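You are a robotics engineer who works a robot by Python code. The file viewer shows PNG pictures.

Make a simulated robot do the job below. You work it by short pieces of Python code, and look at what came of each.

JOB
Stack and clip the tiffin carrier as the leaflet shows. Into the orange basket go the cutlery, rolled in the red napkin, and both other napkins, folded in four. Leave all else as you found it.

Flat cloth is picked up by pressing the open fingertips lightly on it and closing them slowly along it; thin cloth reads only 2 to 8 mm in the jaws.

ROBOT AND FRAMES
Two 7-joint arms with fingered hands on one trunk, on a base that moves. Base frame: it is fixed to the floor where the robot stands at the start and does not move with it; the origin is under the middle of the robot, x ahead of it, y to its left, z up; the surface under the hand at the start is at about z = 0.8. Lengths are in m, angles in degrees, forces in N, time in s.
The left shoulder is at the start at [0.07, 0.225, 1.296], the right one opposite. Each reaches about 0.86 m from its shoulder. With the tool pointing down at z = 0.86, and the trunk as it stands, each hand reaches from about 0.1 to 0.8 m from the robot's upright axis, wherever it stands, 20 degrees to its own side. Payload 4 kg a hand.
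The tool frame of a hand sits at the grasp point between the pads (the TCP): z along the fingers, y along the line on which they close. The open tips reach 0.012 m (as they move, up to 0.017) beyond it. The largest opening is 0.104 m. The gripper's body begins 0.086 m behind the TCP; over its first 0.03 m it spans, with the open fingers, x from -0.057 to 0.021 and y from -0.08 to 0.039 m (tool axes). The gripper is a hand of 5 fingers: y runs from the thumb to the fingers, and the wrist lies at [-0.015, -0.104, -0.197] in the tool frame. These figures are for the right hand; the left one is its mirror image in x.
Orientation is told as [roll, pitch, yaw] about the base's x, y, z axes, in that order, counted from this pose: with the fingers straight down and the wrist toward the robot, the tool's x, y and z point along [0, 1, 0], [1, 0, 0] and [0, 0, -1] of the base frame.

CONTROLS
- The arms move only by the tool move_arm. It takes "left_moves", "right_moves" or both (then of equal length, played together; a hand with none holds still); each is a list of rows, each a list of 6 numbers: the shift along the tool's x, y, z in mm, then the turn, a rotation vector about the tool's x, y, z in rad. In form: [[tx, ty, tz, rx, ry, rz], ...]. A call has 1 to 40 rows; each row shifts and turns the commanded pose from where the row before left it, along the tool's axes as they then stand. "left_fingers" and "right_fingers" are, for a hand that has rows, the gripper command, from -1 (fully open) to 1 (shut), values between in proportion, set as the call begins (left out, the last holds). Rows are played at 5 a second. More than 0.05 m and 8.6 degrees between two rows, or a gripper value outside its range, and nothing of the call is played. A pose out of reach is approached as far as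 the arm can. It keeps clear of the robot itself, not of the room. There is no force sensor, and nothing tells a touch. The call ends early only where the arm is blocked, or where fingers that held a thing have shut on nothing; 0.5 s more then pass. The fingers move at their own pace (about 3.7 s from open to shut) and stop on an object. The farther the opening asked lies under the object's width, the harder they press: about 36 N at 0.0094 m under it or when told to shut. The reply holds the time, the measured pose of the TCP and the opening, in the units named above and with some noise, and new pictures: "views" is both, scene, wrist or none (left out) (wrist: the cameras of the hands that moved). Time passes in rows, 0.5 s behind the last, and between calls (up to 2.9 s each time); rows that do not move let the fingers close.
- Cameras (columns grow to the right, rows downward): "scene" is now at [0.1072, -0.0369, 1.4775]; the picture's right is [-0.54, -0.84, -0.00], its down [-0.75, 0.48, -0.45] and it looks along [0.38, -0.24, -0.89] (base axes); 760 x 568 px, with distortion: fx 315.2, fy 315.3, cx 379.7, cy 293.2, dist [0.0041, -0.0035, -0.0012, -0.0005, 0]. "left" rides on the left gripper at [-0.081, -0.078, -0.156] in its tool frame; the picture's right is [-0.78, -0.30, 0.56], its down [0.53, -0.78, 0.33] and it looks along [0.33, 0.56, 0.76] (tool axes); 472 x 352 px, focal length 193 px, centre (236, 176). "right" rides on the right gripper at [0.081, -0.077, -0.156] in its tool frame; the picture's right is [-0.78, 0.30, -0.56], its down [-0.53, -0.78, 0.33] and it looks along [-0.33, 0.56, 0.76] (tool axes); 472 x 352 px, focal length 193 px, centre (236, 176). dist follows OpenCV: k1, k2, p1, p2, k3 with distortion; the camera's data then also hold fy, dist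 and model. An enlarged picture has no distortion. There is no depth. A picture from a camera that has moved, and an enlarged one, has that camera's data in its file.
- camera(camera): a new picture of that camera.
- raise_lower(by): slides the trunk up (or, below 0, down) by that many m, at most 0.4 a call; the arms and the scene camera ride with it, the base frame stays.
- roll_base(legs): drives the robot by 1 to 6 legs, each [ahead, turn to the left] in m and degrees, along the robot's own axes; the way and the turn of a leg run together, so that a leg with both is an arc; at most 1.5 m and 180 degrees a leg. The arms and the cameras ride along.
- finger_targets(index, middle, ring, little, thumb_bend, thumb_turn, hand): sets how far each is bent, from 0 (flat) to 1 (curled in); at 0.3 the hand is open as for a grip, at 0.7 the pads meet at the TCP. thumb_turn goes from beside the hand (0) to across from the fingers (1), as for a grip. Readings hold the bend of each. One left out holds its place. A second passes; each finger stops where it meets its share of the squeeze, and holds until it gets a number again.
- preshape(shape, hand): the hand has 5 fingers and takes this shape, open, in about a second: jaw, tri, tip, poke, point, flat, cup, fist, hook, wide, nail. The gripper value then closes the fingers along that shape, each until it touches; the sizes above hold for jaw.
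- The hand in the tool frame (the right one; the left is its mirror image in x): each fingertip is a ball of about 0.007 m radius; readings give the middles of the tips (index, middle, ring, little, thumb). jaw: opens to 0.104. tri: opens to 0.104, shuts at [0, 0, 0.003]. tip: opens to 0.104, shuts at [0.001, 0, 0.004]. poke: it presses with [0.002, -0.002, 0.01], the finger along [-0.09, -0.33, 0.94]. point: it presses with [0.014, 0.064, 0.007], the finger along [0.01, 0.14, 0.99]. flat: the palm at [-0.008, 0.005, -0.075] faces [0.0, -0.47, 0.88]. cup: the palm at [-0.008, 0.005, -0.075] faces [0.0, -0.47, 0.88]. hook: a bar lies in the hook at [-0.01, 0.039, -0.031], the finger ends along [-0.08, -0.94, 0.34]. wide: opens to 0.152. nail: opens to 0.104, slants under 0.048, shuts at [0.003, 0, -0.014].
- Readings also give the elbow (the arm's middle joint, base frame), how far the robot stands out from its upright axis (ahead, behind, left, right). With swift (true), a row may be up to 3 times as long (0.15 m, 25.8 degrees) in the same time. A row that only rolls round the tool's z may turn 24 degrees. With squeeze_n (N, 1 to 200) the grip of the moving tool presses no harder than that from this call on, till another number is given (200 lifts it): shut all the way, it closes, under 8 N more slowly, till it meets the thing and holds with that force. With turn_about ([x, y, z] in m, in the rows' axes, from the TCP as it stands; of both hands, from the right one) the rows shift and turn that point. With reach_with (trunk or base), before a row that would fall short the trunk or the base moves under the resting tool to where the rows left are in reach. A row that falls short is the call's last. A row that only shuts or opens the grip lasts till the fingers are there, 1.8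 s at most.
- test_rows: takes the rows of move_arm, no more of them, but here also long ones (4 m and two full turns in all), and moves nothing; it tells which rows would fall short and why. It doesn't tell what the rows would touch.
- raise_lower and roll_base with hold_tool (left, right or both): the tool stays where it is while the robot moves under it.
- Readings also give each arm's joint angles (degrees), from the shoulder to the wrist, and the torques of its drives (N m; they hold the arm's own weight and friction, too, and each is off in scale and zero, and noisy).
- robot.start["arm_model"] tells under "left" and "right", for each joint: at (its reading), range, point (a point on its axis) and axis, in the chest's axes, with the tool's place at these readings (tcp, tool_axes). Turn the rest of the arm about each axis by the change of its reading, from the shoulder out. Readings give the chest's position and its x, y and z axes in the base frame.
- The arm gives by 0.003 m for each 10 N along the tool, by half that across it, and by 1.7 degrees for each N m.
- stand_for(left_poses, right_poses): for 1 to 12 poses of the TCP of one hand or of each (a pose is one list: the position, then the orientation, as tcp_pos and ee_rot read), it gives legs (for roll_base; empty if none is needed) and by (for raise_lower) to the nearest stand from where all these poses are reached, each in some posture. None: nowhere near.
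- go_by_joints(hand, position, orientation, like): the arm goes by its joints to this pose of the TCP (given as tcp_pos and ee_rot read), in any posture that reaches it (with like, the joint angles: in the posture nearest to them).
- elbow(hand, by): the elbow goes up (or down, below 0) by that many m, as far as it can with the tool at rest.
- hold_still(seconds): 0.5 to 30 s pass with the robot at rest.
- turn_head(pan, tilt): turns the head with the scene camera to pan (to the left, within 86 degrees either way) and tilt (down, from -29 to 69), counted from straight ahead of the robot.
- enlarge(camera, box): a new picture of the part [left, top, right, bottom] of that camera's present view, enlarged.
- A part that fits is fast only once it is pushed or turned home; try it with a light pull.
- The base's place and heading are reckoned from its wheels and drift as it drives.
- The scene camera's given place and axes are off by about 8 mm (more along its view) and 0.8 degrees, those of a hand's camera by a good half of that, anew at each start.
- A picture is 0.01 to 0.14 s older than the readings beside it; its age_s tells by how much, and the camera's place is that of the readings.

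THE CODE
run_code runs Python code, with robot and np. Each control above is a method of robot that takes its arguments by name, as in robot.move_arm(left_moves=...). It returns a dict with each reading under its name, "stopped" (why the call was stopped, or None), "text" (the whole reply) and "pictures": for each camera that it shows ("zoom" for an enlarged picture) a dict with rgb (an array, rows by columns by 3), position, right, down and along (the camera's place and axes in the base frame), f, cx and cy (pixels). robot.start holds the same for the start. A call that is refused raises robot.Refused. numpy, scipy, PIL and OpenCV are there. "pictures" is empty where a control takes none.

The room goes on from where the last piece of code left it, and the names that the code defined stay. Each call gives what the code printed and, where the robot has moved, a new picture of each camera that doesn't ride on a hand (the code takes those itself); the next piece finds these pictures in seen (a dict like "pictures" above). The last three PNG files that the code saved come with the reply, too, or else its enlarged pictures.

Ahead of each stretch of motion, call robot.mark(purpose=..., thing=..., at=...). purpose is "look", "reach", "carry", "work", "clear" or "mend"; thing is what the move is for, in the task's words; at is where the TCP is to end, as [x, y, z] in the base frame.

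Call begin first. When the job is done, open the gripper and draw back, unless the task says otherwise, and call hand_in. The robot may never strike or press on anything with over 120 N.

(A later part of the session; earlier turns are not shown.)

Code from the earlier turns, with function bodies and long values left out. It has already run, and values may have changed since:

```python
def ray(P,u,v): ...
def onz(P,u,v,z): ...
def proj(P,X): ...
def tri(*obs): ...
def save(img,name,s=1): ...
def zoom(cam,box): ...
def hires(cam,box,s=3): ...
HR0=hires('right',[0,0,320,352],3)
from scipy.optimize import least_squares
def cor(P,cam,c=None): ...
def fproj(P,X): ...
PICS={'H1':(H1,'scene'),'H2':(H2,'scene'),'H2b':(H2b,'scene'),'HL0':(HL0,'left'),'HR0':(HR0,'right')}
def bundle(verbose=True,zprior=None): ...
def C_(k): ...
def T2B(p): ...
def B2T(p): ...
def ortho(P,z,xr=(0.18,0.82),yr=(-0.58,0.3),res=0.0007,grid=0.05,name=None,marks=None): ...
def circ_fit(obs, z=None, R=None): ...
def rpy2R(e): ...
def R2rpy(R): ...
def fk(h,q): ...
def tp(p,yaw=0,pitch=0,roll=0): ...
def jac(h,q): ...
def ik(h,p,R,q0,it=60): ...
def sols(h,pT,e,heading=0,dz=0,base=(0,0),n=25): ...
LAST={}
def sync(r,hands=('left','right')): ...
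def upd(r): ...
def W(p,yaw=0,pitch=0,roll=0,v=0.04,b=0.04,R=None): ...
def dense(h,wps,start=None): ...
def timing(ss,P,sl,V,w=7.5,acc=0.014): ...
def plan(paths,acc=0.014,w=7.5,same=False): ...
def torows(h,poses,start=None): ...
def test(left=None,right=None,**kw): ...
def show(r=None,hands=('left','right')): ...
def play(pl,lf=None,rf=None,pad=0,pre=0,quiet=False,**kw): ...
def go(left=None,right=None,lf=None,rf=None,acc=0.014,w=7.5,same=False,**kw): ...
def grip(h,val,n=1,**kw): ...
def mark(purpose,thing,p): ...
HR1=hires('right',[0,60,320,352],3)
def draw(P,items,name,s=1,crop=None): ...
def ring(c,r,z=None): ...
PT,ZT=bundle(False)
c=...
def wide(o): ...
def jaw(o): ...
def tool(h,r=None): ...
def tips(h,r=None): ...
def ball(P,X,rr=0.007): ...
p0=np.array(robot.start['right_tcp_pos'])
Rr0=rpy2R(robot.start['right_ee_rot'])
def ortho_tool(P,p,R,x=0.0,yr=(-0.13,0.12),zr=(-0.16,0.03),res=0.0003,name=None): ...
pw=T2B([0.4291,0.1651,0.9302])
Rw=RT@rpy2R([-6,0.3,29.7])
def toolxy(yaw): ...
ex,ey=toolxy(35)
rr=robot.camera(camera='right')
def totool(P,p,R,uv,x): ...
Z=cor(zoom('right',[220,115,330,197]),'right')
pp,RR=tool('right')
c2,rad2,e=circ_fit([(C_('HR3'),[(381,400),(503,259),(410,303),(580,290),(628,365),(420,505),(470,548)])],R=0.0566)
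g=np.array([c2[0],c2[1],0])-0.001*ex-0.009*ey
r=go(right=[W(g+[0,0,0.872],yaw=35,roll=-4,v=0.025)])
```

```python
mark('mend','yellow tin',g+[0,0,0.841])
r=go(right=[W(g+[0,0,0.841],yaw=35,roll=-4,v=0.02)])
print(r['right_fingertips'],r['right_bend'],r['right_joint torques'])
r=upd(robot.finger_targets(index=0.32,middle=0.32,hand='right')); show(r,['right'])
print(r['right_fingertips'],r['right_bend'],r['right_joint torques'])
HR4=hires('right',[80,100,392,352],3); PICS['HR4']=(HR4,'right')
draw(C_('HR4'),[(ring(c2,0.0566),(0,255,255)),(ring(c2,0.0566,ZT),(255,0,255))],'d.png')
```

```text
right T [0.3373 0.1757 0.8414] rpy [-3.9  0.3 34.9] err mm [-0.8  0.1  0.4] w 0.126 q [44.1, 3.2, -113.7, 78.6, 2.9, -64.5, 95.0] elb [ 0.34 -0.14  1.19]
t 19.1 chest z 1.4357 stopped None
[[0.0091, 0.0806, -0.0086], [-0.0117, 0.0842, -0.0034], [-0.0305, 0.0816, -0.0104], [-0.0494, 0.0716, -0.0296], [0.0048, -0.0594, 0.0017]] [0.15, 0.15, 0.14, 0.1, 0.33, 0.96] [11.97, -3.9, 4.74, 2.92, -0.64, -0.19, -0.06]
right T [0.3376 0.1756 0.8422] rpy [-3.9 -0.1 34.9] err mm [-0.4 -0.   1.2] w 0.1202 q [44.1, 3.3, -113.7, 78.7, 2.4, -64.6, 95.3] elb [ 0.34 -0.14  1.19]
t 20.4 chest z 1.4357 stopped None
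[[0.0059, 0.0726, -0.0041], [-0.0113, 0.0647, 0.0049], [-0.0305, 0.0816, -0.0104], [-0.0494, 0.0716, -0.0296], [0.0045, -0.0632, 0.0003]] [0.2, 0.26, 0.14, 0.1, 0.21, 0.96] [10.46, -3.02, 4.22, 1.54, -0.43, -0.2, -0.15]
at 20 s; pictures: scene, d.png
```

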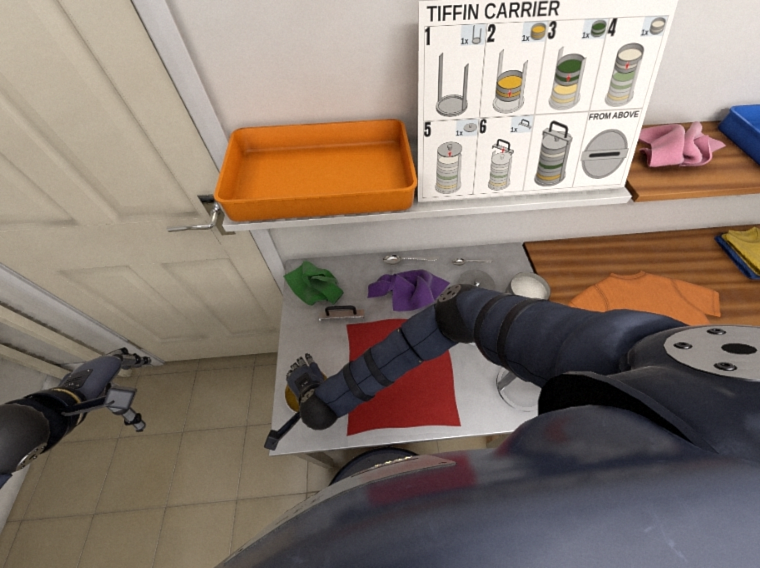

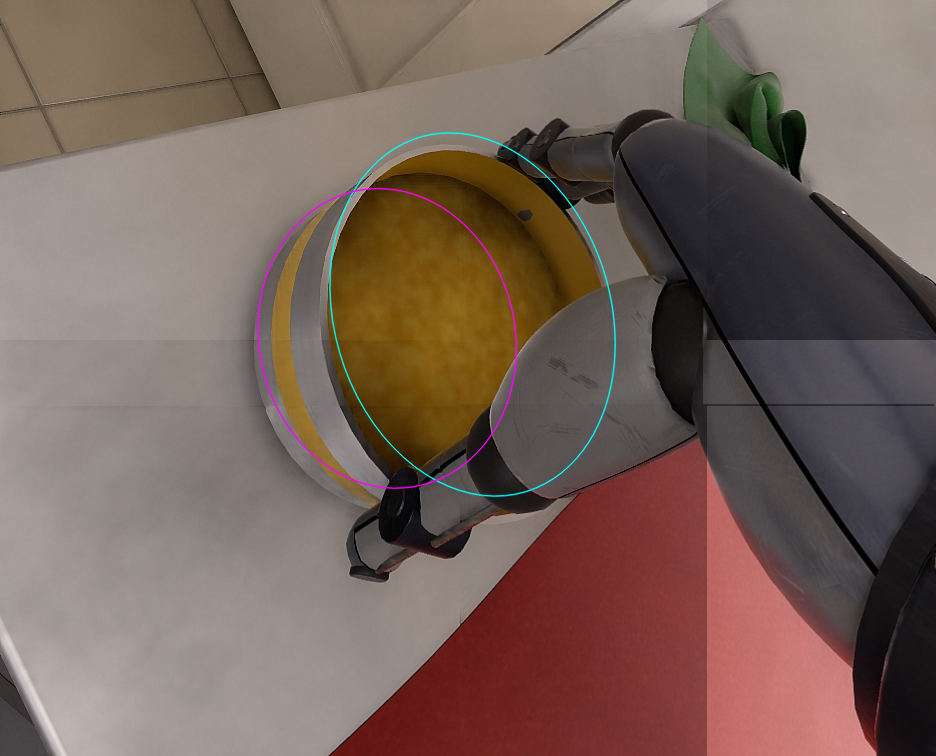

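```python
mark('carry','yellow tin',[0.315,-0.368,0.847])
r=go(right=[W(g+[0,0,0.871],yaw=35,roll=-4,v=0.012)],acc=0.006)
print(r['right_fingertips'],r['right_bend'],r['right_joint torques'])
HR5=hires('right',[80,100,392,352],3); PICS['HR5']=(HR5,'right')
c3=c2-0.0045*ey+[0,0,0.029]
draw(C_('HR5'),[(ring(c3,0.0566),(0,255,255)),(ring(c3,0.0566,c3[2]-0.053),(255,0,255))],'d.png')
Z=cor(zoom('left',[340,100,472,260]),'left')
draw(Z,[(ring(c3,0.0566),(0,255,255)),(ring(c3,0.0566,c3[2]-0.053),(255,0,255))],'d2.png',2)
```

```text
right T [0.3386 0.1752 0.8711] rpy [-4.   0.2 34.9] err mm [ 0.5 -0.5  0.1] w 0.1082 q [46.2, 5.1, -111.9, 85.2, 4.5, -68.7, 93.1] elb [ 0.35 -0.15  1.2 ]
t 21.9 chest z 1.4357 stopped None
[[0.0057, 0.0686, -0.0022], [-0.0111, 0.0582, 0.0068], [-0.0305, 0.0816, -0.0104], [-0.0494, 0.0716, -0.0296], [0.0083, -0.0533, 0.0024]] [0.23, 0.3, 0.14, 0.1, 0.33, 0.93] [11.65, -3.98, 4.91, 2.57, -0.54, -0.04, -0.07]
at 22 s; pictures: scene, d.png, d2.png
```

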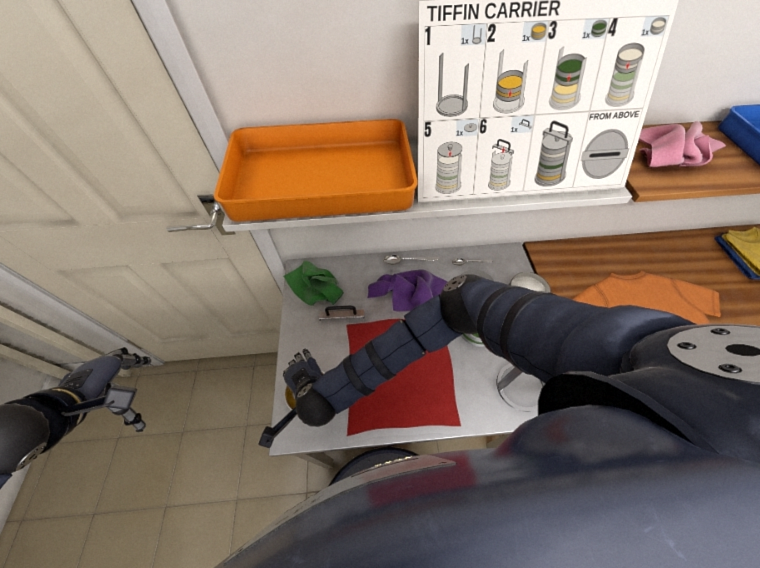

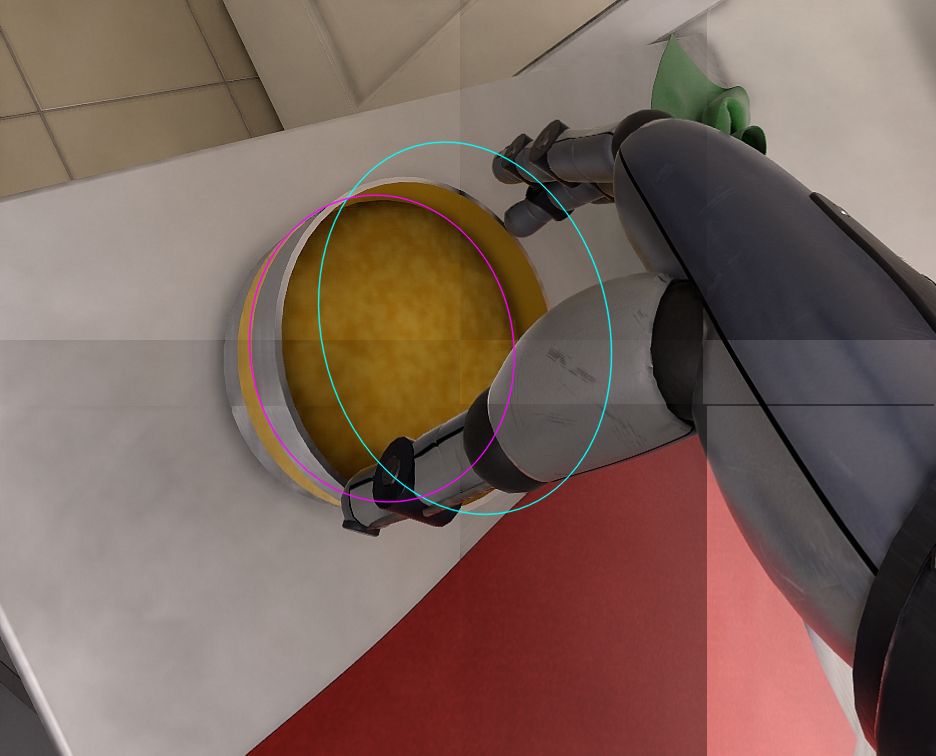

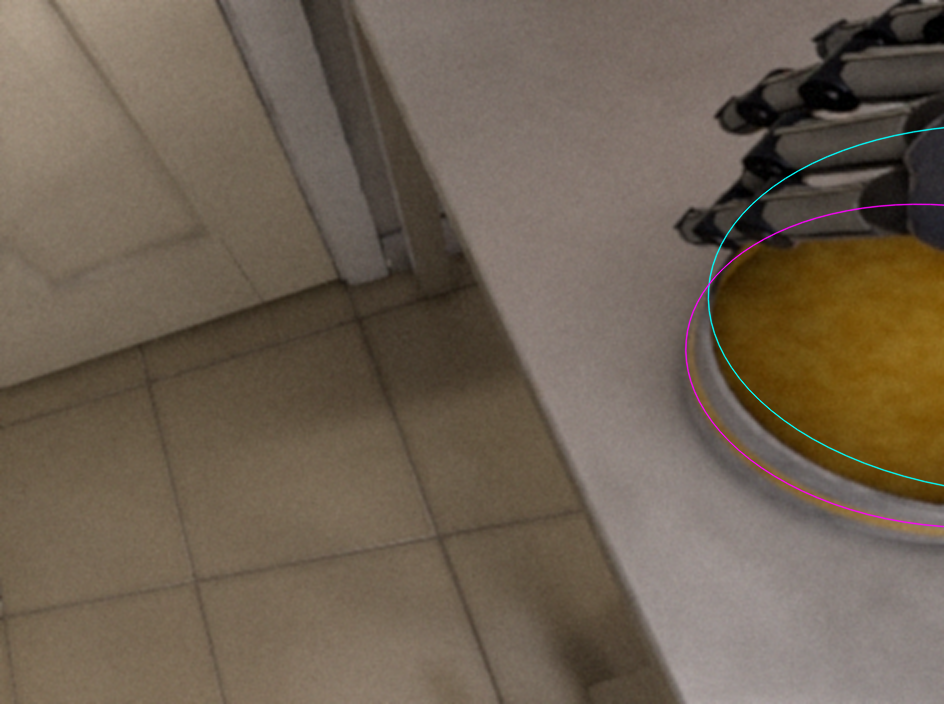

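```python
def edge_fit(P,c,R,z,name=None,rng_=0.004,sign=0,arc=None):
    pass
c3,_,e=circ_fit([(C_('HR5'),[(275,335),(400,177),(320,208),(470,195),(525,250),(290,430),(330,480)])],z=0.853,R=0.0566)
print(c3,e)
# food level: edge of the food on the far inner wall
for nm,pts,cc in (('HR3',[(490,278),(560,312),(600,380),(606,425)],c2),('HR1',[(560,344),(640,388),(666,470),(640,555)],c)):
    P=C_(nm)
    print(nm,[round(least_squares(lambda z:[np.linalg.norm(B2T(onz(P,*uv,z[0]))[:2]-cc[:2])-0.0544],[0.835]).x[0],4) for uv in pts])
cg,rg,e=circ_fit([(C_('H2'),[(820,573),(880,522),(966,594),(905,645),(840,620),(940,542)]),(C_('HR0'),[(313,505),(418,425),(541,530),(445,622),(345,585),(500,452)])],R=0.0566);print(cg,e)
cw,rw,e=circ_fit([(C_('H2'),[(983,465),(1035,423),(1127,488),(1078,529),(1010,505),(1100,445)]),(C_('HR0'),[(656,610),(716,541),(690,688),(770,575)])],R=0.0566);print(cw,e)
draw(C_('HR5'),[(ring(c3,0.0566),(0,255,255)),(ring(c3,0.0544,0.835),(255,0,255))],'d.png',2,(200,140,640,560))
draw(C_('HR0'),[(ring(cg,0.0566),(0,255,255)),(ring(cg,0.0544,0.835),(255,0,255)),(ring(cw,0.0566),(0,255,255)),(ring(cw,0.0544,0.835),(255,0,255))],'d2.png',2,(280,380,820,730))
```

```text
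[0.3394 0.1783 0.853 ] 0.001864808615270802
HR3 [np.float64(0.8338), np.float64(0.8328), np.float64(0.8341), np.float64(0.8354)]
HR1 [np.float64(0.8359), np.float64(0.836), np.float64(0.8344), np.float64(0.8376)]
[ 0.4906 -0.298   0.8534] 0.0027169456279596063
[ 0.5829 -0.4674  0.8521] 0.003388513976760682
at 22 s; pictures: d.png, d2.png
```

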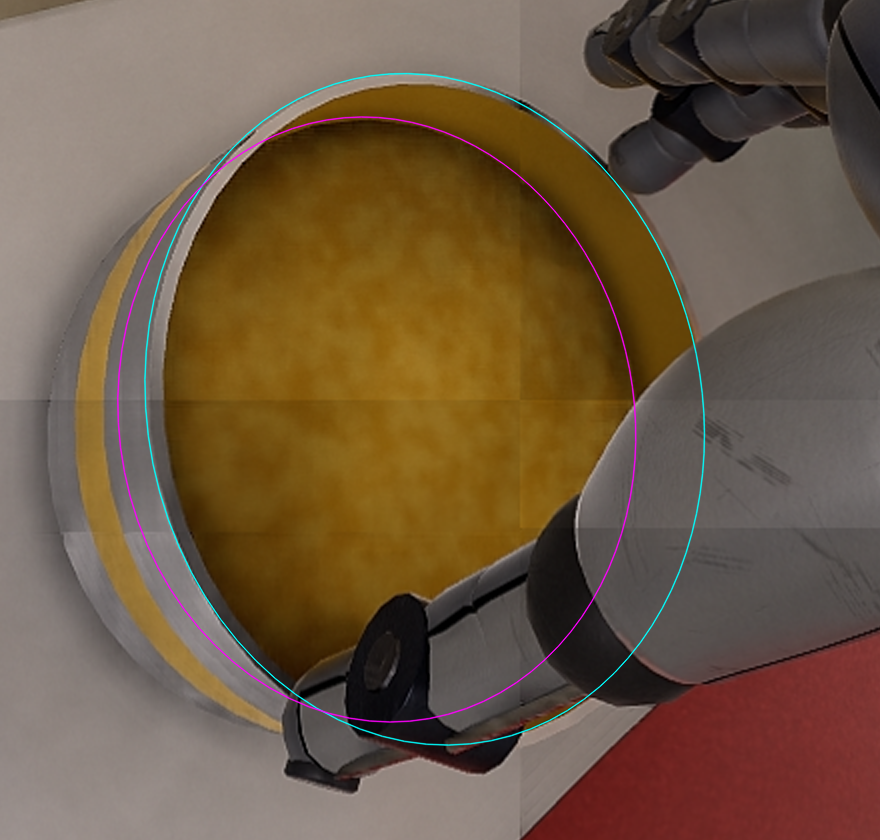

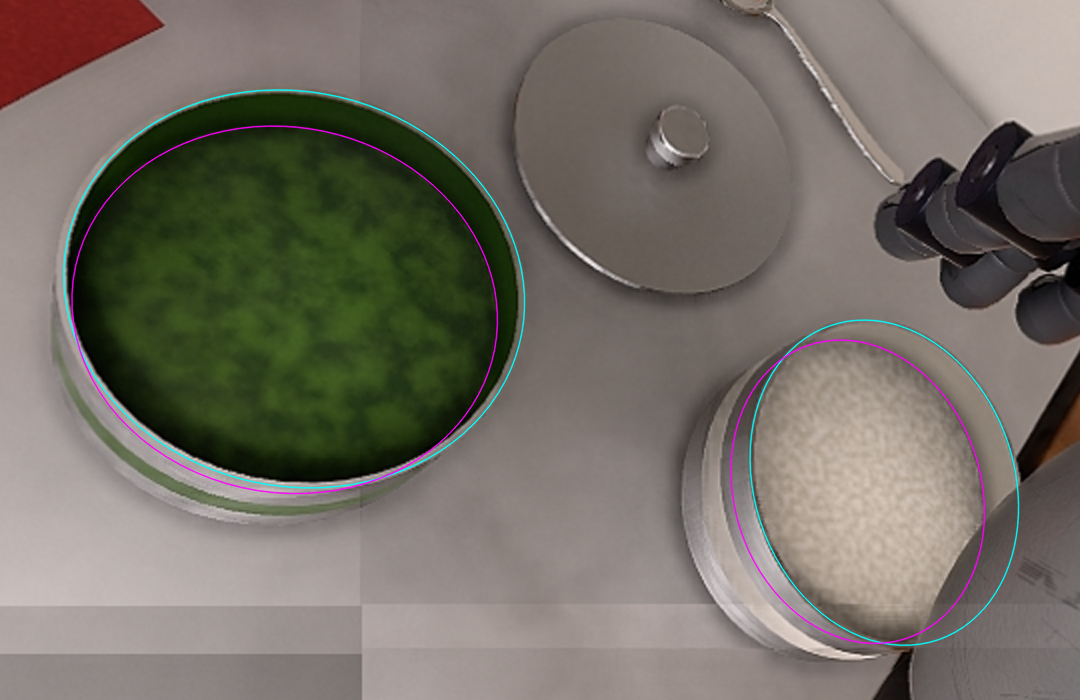

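```python
g=np.array([c3[0],c3[1],0])+0.007*ex
mark('mend','yellow tin',g+[0,0,0.85])
r=go(right=[W(g+[0,0,0.878],yaw=35,roll=0,v=0.02)],rf=wide(0.062),pad=4)
print(r['right_fingertips'],r['right_bend'],r['right_shape'])
Z=cor(zoom('right',[130,120,330,300]),'right')
draw(Z,[(ball(Z,t),(0,255,0)) for t in tips('right')]+[(ring(c3,0.0566),(0,255,255))],'d.png',2)
```

```text
right T [0.3361 0.1842 0.8778] rpy [-0.2  0.2 34.9] err mm [ 0.7  0.2 -0.2] w 0.063 q [47.0, 5.9, -111.5, 86.3, 4.9, -66.0, 94.9] elb [ 0.36 -0.15  1.2 ]
t 23.6 chest z 1.4357 stopped None
[[0.0064, 0.037, 0.004], [-0.0111, 0.0375, 0.0042], [-0.0275, 0.0394, 0.0005], [-0.0427, 0.0411, -0.0119], [0.0006, -0.0412, 0.0035]] [0.47, 0.47, 0.46, 0.46, 0.45, 0.99] wide
at 24 s; pictures: scene, d.png
```

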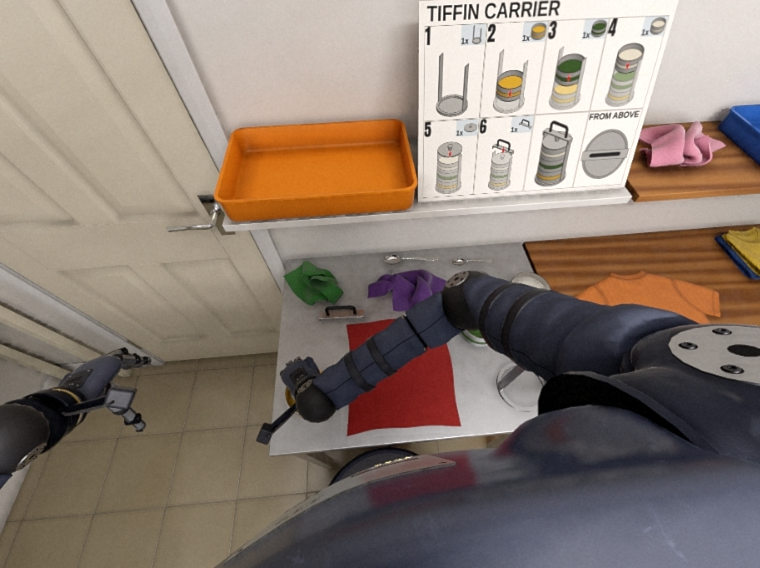

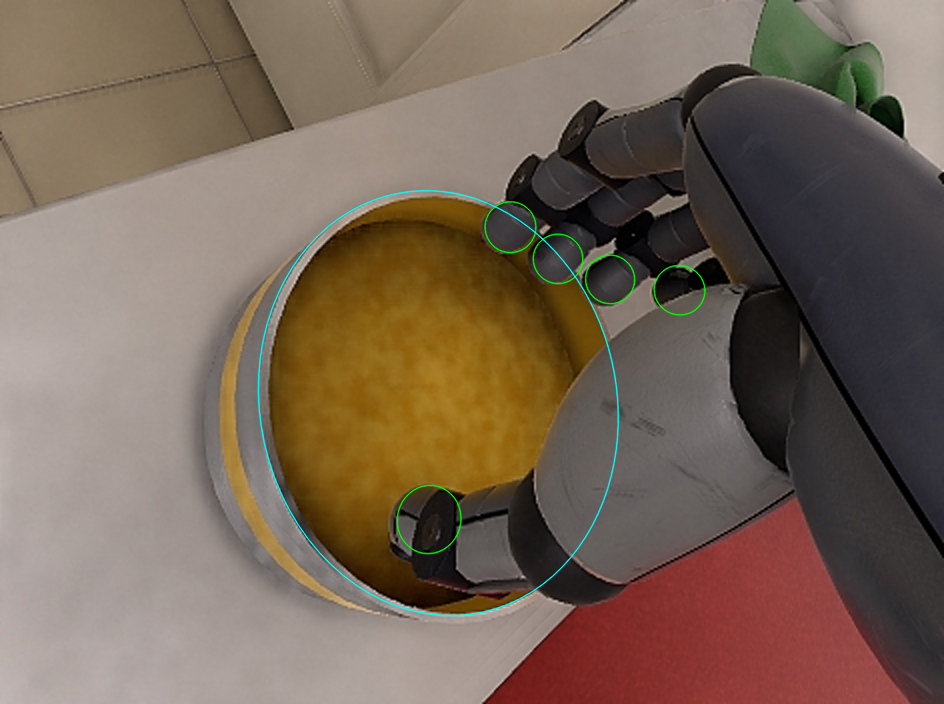

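```python
pp,RR=tool('right')
for x in (0.009,0.011,0.013):
    print('thumb IP',totool(Z,pp,RR,(434/2,528/2),x), 'len',np.linalg.norm(totool(Z,pp,RR,(434/2,528/2),x)[1:]-np.array(LAST['right_fingertips'][4][1:])))
print('PIP',totool(Z,pp,RR,(582/2,128/2),0.0185),'DIP',totool(Z,pp,RR,(524/2,175/2),0.0155))
print('jaw open thumb IP',totool(C_('HR0'),p0,Rr0,(651,795),0.011))
print('wide open thumb IP',totool(C_('HR1'),pw,Rw,(655,678),0.011))
```

```text
thumb IP [ 0.009  -0.0469 -0.0167] len 0.020972338983905284
thumb IP [ 0.011  -0.0478 -0.0205] len 0.024873945634620226
thumb IP [ 0.013  -0.0486 -0.0243] len 0.028777291348349183
PIP [ 0.0185  0.0395 -0.0398] DIP [ 0.0155  0.0408 -0.0128]
jaw open thumb IP [ 0.011  -0.0547 -0.0197]
wide open thumb IP [ 0.011  -0.067  -0.0305]
at 24 s; pictures: none, as the robot has not moved
```

```python
g=np.array([c3[0],c3[1],0])+0.006*ex+0.000*ey
r=go(right=[W(g+[0,0,0.848],yaw=35,roll=-2,v=0.02)])
print(r['right_fingertips'],r['right_bend'],r['right_joint torques'])
r=grip('right',wide(0.091),n=3)
print(r['right_fingertips'],r['right_bend'],r['right_joint torques'])
Z=cor(zoom('right',[130,120,330,300]),'right')
draw(Z,[(ball(Z,t),(0,255,0)) for t in tips('right')]+[(ring(c3,0.0566),(0,255,255))],'d.png',2)
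```

```text
right T [0.3351 0.1829 0.848 ] rpy [-2.2  0.  34.9] err mm [-0.9 -0.3  0. ] w 0.0615 q [43.9, 3.6, -112.4, 79.5, 2.5, -63.9, 94.9] elb [ 0.34 -0.14  1.19]
t 24.6 chest z 1.4358 stopped None
[[0.0063, 0.0386, 0.0036], [-0.0114, 0.0367, 0.0041], [-0.0275, 0.0394, 0.0005], [-0.0427, 0.0411, -0.0119], [0.0007, -0.0392, 0.0033]] [0.46, 0.47, 0.46, 0.46, 0.46, 1.0] [10.92, -4.27, 4.88, 1.57, -0.64, -0.11, -0.11]
right T [0.3371 0.1841 0.8503] rpy [-2.2 -0.8 34.9] err mm [1.1 0.9 2.3] w 0.0885 q [44.0, 3.7, -112.4, 79.8, 1.6, -64.3, 95.4] elb [ 0.34 -0.14  1.19]
t 26.3 chest z 1.4357 stopped None
[[0.0054, 0.0498, 0.0037], [-0.0116, 0.0477, 0.0041], [-0.0272, 0.0489, 0.0004], [-0.0426, 0.0522, -0.0162], [-0.0023, -0.0396, 0.0055]] [0.37, 0.38, 0.38, 0.36, 0.35, 0.98] [9.45, -2.82, 4.02, 1.61, 0.11, 0.15, -0.09]
at 26 s; pictures: scene, d.png
```

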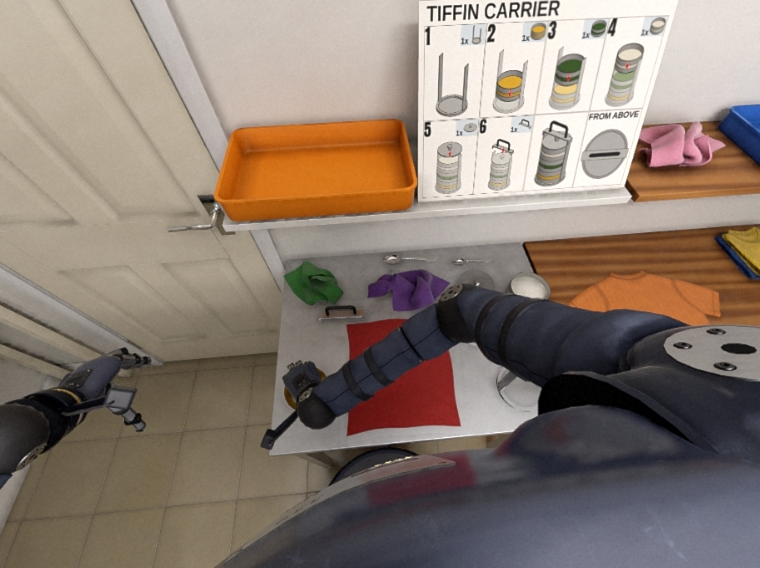

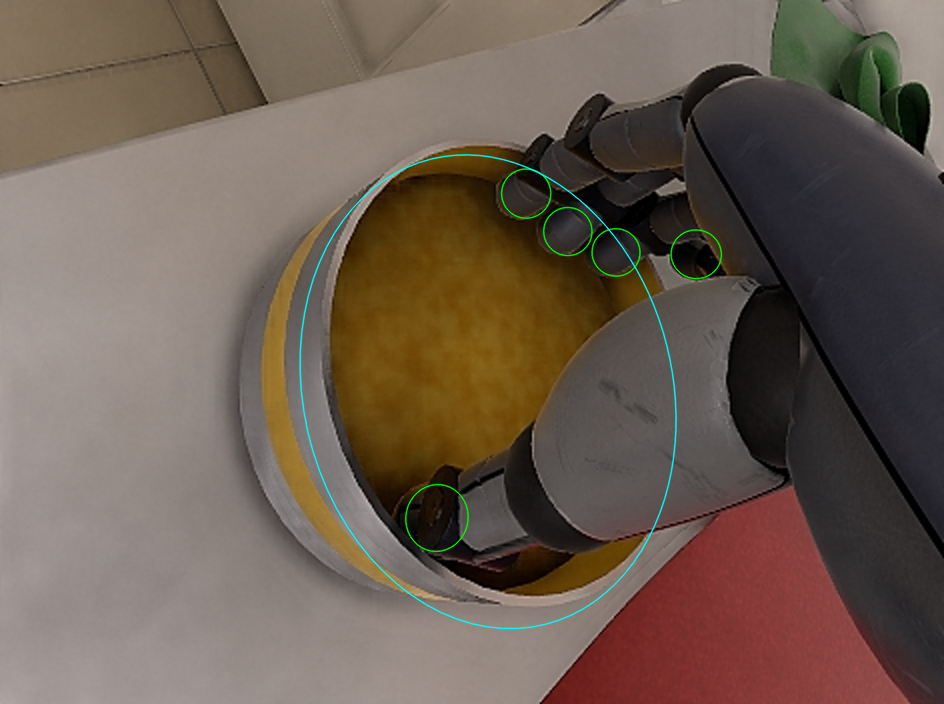

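```python
mark('carry','yellow tin',[0.315,-0.368,0.853])
r=go(right=[W(g+[0,0,0.875],yaw=35,roll=-2,v=0.012)],acc=0.006)
print(r['right_fingertips'],r['right_bend'],r['right_joint torques'])
Z=cor(zoom('right',[130,120,330,300]),'right')
draw(Z,[(ball(Z,t),(0,255,0)) for t in tips('right')],'d.png',2)
Zl=cor(zoom('left',[340,100,472,260]),'left'); save(Zl['rgb'],'d2.png',2)
```

```text
right T [0.3357 0.1837 0.8765] rpy [-2.1  0.1 34.9] err mm [-0.3  0.5  1.5] w 0.0917 q [46.6, 4.9, -111.6, 85.5, 4.8, -67.7, 93.9] elb [ 0.36 -0.15  1.2 ]
t 28.5 chest z 1.436 stopped None
[[0.0054, 0.0493, 0.0062], [-0.0109, 0.0489, 0.004], [-0.0289, 0.0529, -0.0004], [-0.0426, 0.0522, -0.0162], [0.0005, -0.0412, 0.0052]] [0.36, 0.38, 0.35, 0.36, 0.34, 0.99] [11.9, -4.16, 5.14, 2.86, -0.55, -0.08, -0.11]
at 29 s; pictures: scene, d.png, d2.png
```

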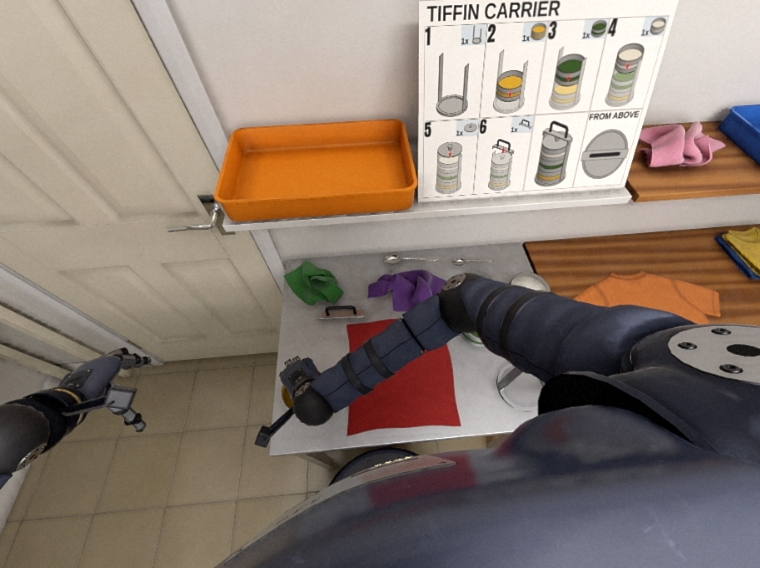

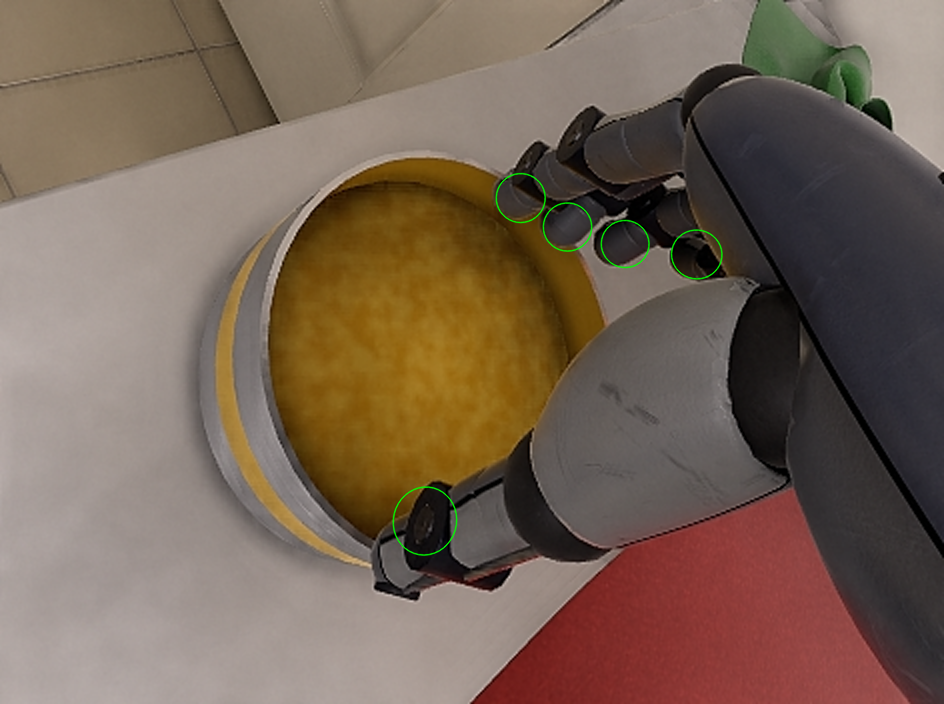

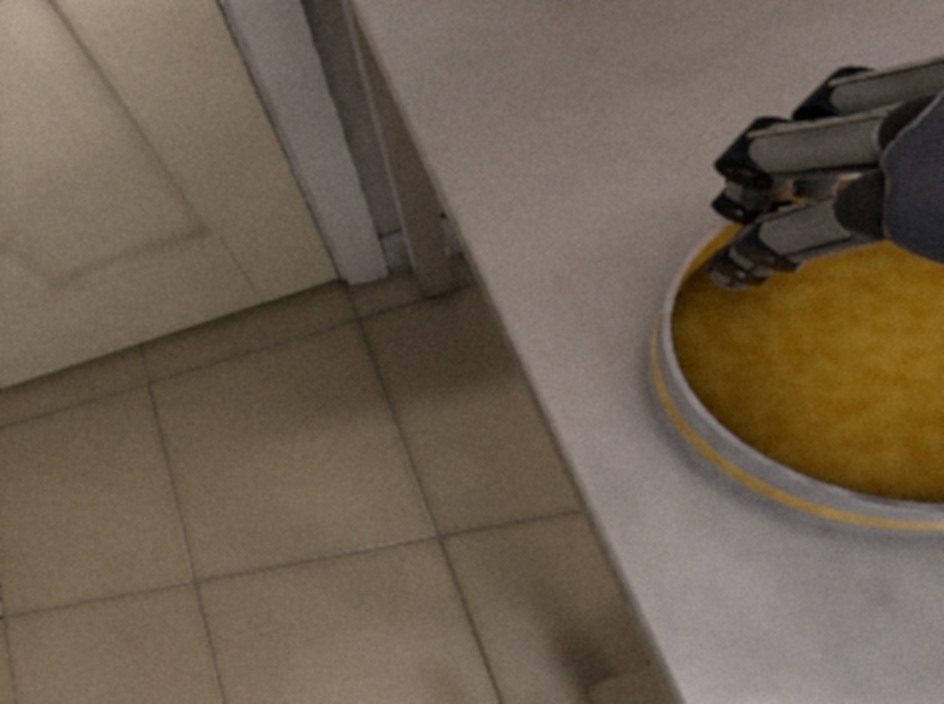

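```python
Z=cor(zoom('right',[130,120,330,300]),'right'); save(Z['rgb'],'z.png',2)
pts=[(265/2,335/2),(290/2,230/2),(345/2,170/2),(415/2,151/2),(480/2,168/2),(598/2,290/2),(285/2,440/2),(340/2,520/2)]
c4,r4,e=circ_fit([(Z,pts)],z=0.853); print(c4,r4,e)
draw(Z,[(ring(c4,r4),(0,255,255)),(ring(c4,r4,ZT),(255,0,255))],'d.png',2)
```

```text
[0.3454 0.1865 0.853 ] 0.05694923248228576 0.001451480770622307
at 29 s; pictures: z.png, d.png
```

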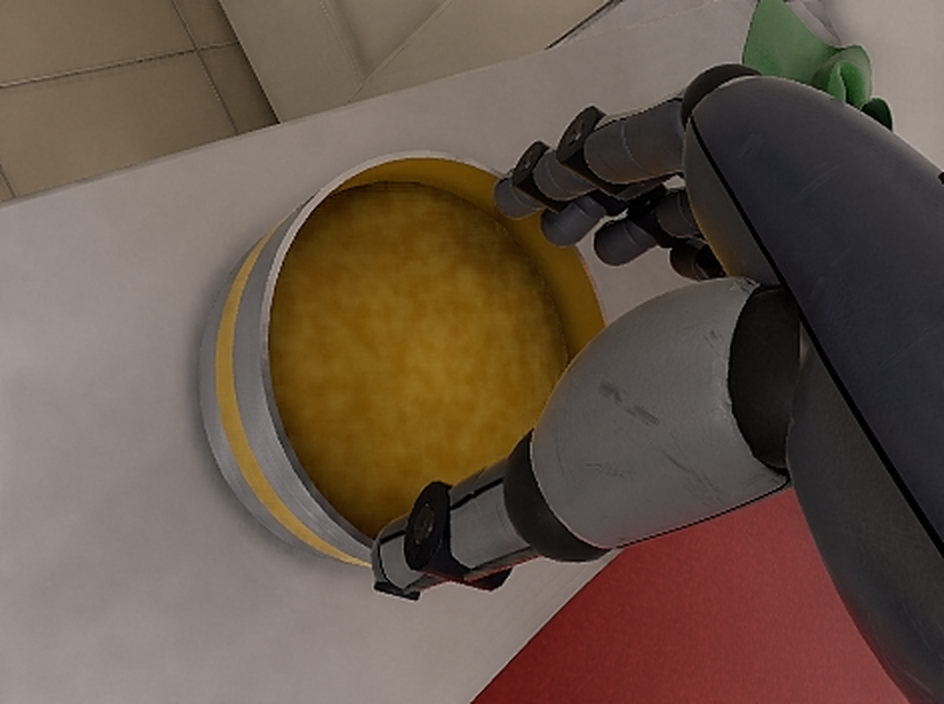

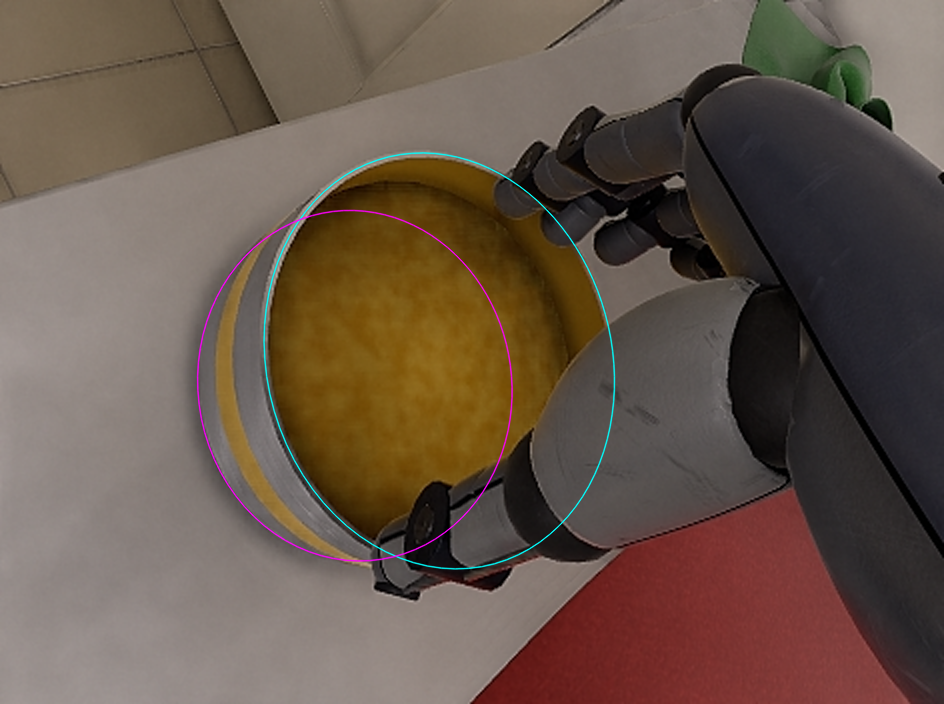

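```python
g=np.array([c4[0],c4[1],0])+0.007*ex-0.014*ey
mark('mend','yellow tin',g+[0,0,0.838])
r=go(right=[W(g+[0,0,0.870],yaw=35,roll=-2,pitch=7.5,v=0.01)],rf=-1,pad=4)
print(r['right_fingertips'],r['right_bend'])
r=upd(robot.finger_targets(thumb_bend=0.3,thumb_turn=1.0,hand='right'))
print(r['right_fingertips'],r['right_bend'])
def rel(c,h='right'):
    for t in tips(h):
        t=B2T(t); d=t[:2]-c[:2]; print('   gap %.4f z %.4f along %.4f side %.4f'%(np.linalg.norm(d)-0.057-0.007,t[2],d@ey[:2],d@ex[:2]))
rel(c4)
Z=cor(zoom('right',[130,120,350,300]),'right')
draw(Z,[(ball(Z,t),(0,255,0)) for t in tips('right')]+[(ring(c4,r4),(0,255,255))],'d.png',2)
```

```text
right T [0.3305 0.1842 0.87  ] rpy [-2.   7.4 34.9] err mm [0.6 0.  0. ] w 0.1512 q [47.3, 3.5, -109.5, 82.6, 14.8, -65.9, 87.9] elb [ 0.36 -0.14  1.21]
t 30.7 chest z 1.4359 stopped None
[[0.0058, 0.0818, -0.0145], [-0.0107, 0.0829, -0.0129], [-0.0287, 0.0839, -0.0175], [-0.0452, 0.0757, -0.036], [-0.0007, -0.0829, -0.015]] [0.14, 0.16, 0.13, 0.01, 0.0, 1.0]
[[0.0058, 0.0818, -0.0145], [-0.0107, 0.0829, -0.0129], [-0.0287, 0.0839, -0.0175], [-0.0452, 0.0757, -0.036], [0.0009, -0.0608, 0.0011]] [0.14, 0.16, 0.13, 0.01, 0.32, 1.0]
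   gap 0.0066 z 0.8736 along 0.0694 side 0.0130
   gap 0.0064 z 0.8725 along 0.0703 side -0.0036
   gap 0.0111 z 0.8775 along 0.0719 side -0.0214
   gap 0.0120 z 0.8975 along 0.0662 side -0.0372
   gap 0.0104 z 0.8767 along -0.0740 side 0.0078
at 32 s; pictures: scene, d.png
```

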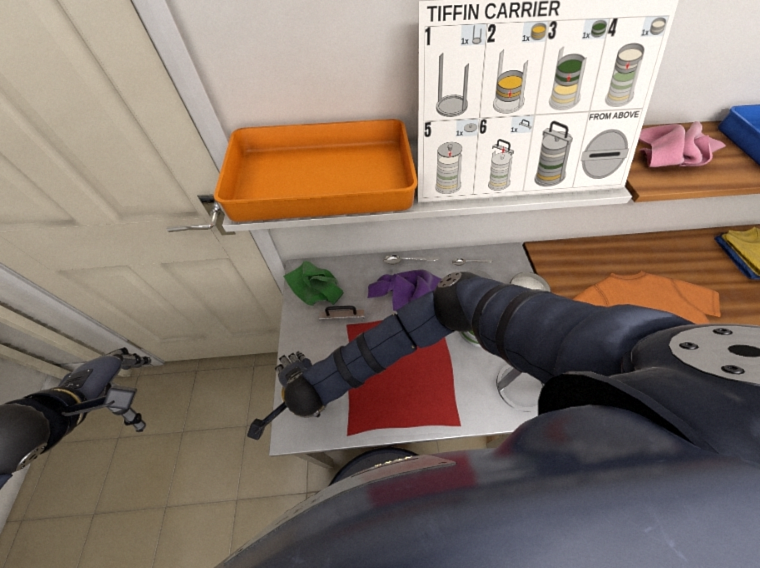

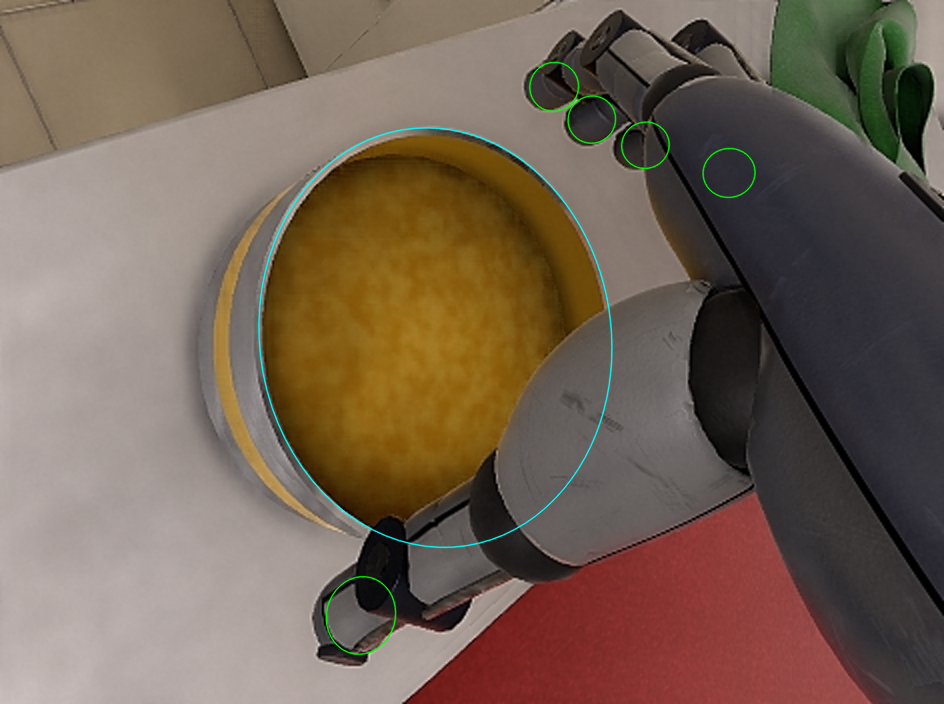

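```python
g=np.array([c4[0],c4[1],0])+0.006*ex-0.016*ey
r=go(right=[W(g+[0,0,0.837],yaw=35,roll=-2,pitch=7.5,v=0.02)])
print(r['right_joint torques']); rel(c4)
r=upd(robot.finger_targets(thumb_bend=0.65,hand='right')); show(r,['right'])
print(r['right_fingertips'],r['right_bend'],r['right_joint torques']); rel(c4)
Z=cor(zoom('right',[130,120,350,300]),'right')
draw(Z,[(ball(Z,t),(0,255,0)) for t in tips('right')]+[(ring(c4,r4),(0,255,255))],'d.png',2)
```

```text
right T [0.3289 0.1818 0.8367] rpy [-2.   7.4 34.9] err mm [ 0.  -0.4 -0.3] w 0.1283 q [44.7, 1.9, -111.4, 75.9, 12.7, -61.2, 89.2] elb [ 0.34 -0.13  1.2 ]
t 32.9 chest z 1.436 stopped None
[10.97, -5.01, 5.04, 2.39, -0.51, -0.07, -0.11]
   gap 0.0038 z 0.8403 along 0.0667 side 0.0118
   gap 0.0038 z 0.8392 along 0.0677 side -0.0048
   gap 0.0089 z 0.8442 along 0.0693 side -0.0226
   gap 0.0109 z 0.8639 along 0.0648 side -0.0376
   gap 0.0125 z 0.8431 along -0.0763 side 0.0053
right T [0.3269 0.1826 0.8388] rpy [-1.9  7.9 34.9] err mm [-2.   0.4  1.8] w 0.1135 q [44.9, 1.8, -111.2, 76.1, 13.6, -61.3, 88.8] elb [ 0.34 -0.13  1.2 ]
t 34.2 chest z 1.436 stopped None
[[0.0064, 0.0853, -0.017], [-0.0106, 0.086, -0.0155], [-0.0282, 0.085, -0.0184], [-0.0443, 0.0773, -0.0371], [-0.0027, -0.0399, 0.005]] [0.11, 0.14, 0.12, 0.0, 0.06, 1.0] [11.48, -3.36, 4.34, 0.61, -0.66, -0.36, -0.13]
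   gap 0.0068 z 0.8437 along 0.0694 side 0.0142
   gap 0.0060 z 0.8427 along 0.0699 side -0.0028
   gap 0.0083 z 0.8463 along 0.0694 side -0.0203
   gap 0.0096 z 0.8664 along 0.0644 side -0.0358
   gap -0.0062 z 0.8394 along -0.0576 side 0.0046
at 34 s; pictures: scene, d.png
```

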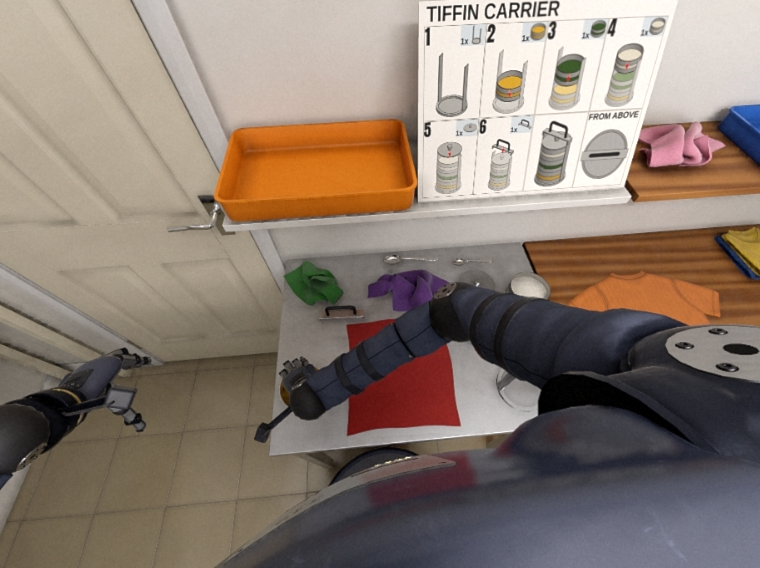

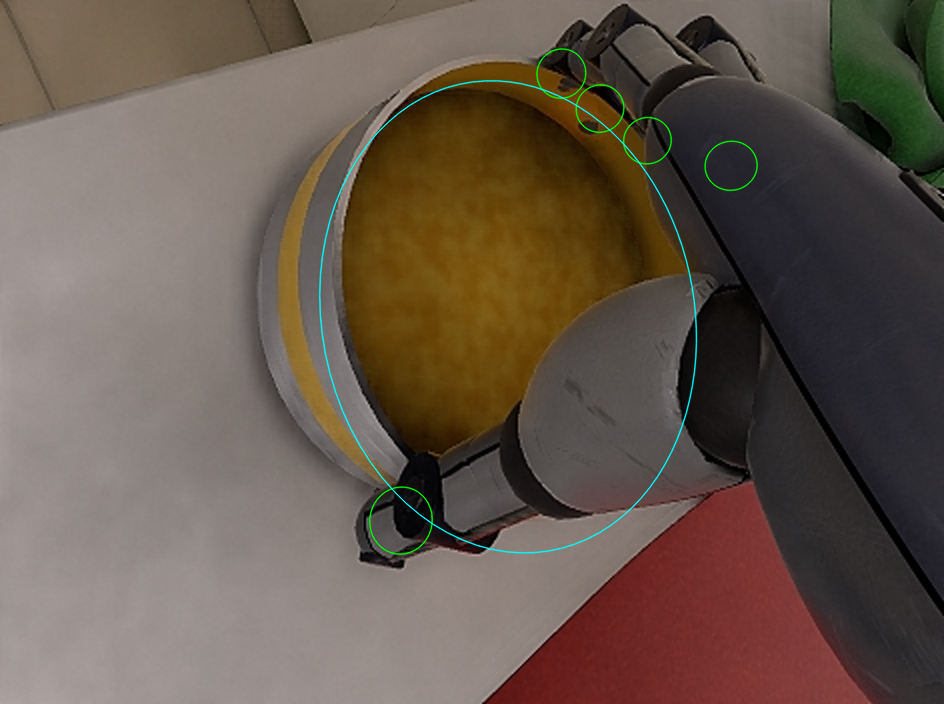

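```python
pp,RR=tool('right')
ip=totool(Z,pp,RR,(411/2,497/2),0.009); print(ip, np.degrees(np.arctan2(ip[1]+0.0399,0.005-ip[2])))
def rimfit(P,pts,R=0.057,up=None):
    return circ_fit([(P,pts)],R=R)
Za=Z
mark('carry','yellow tin',[0.30,-0.368,0.842])
r=go(right=[W(g+[0,0,0.846],yaw=35,roll=-2,pitch=7.5,v=0.006)],acc=0.006,pad=3)
print(r['right_fingertips'],r['right_bend'],r['right_joint torques'])
Zb=cor(zoom('right',[130,120,350,300]),'right')
draw(Zb,[(ball(Zb,t),(0,255,0)) for t in tips('right')],'d.png',2)
save(np.dstack([Za['rgb'].mean(2),Zb['rgb'].mean(2),Zb['rgb'].mean(2)])*1.3,'d2.png',2)
```

```text
[ 0.009  -0.0408 -0.0186] -2.2045018853391993
right T [0.3292 0.182  0.8463] rpy [-2.   7.5 34.9] err mm [ 0.4 -0.2  0.3] w 0.1133 q [45.5, 2.5, -110.8, 78.0, 13.4, -62.6, 88.7] elb [ 0.35 -0.13  1.2 ]
t 35.5 chest z 1.436 stopped None
[[0.0064, 0.0853, -0.017], [-0.0118, 0.087, -0.0149], [-0.0268, 0.0847, -0.0174], [-0.0443, 0.0773, -0.0371], [-0.0033, -0.04, 0.005]] [0.11, 0.14, 0.12, 0.0, 0.06, 1.0] [12.52, -5.13, 5.8, 3.32, -0.66, -0.1, -0.08]
at 36 s; pictures: scene, d.png, d2.png
```

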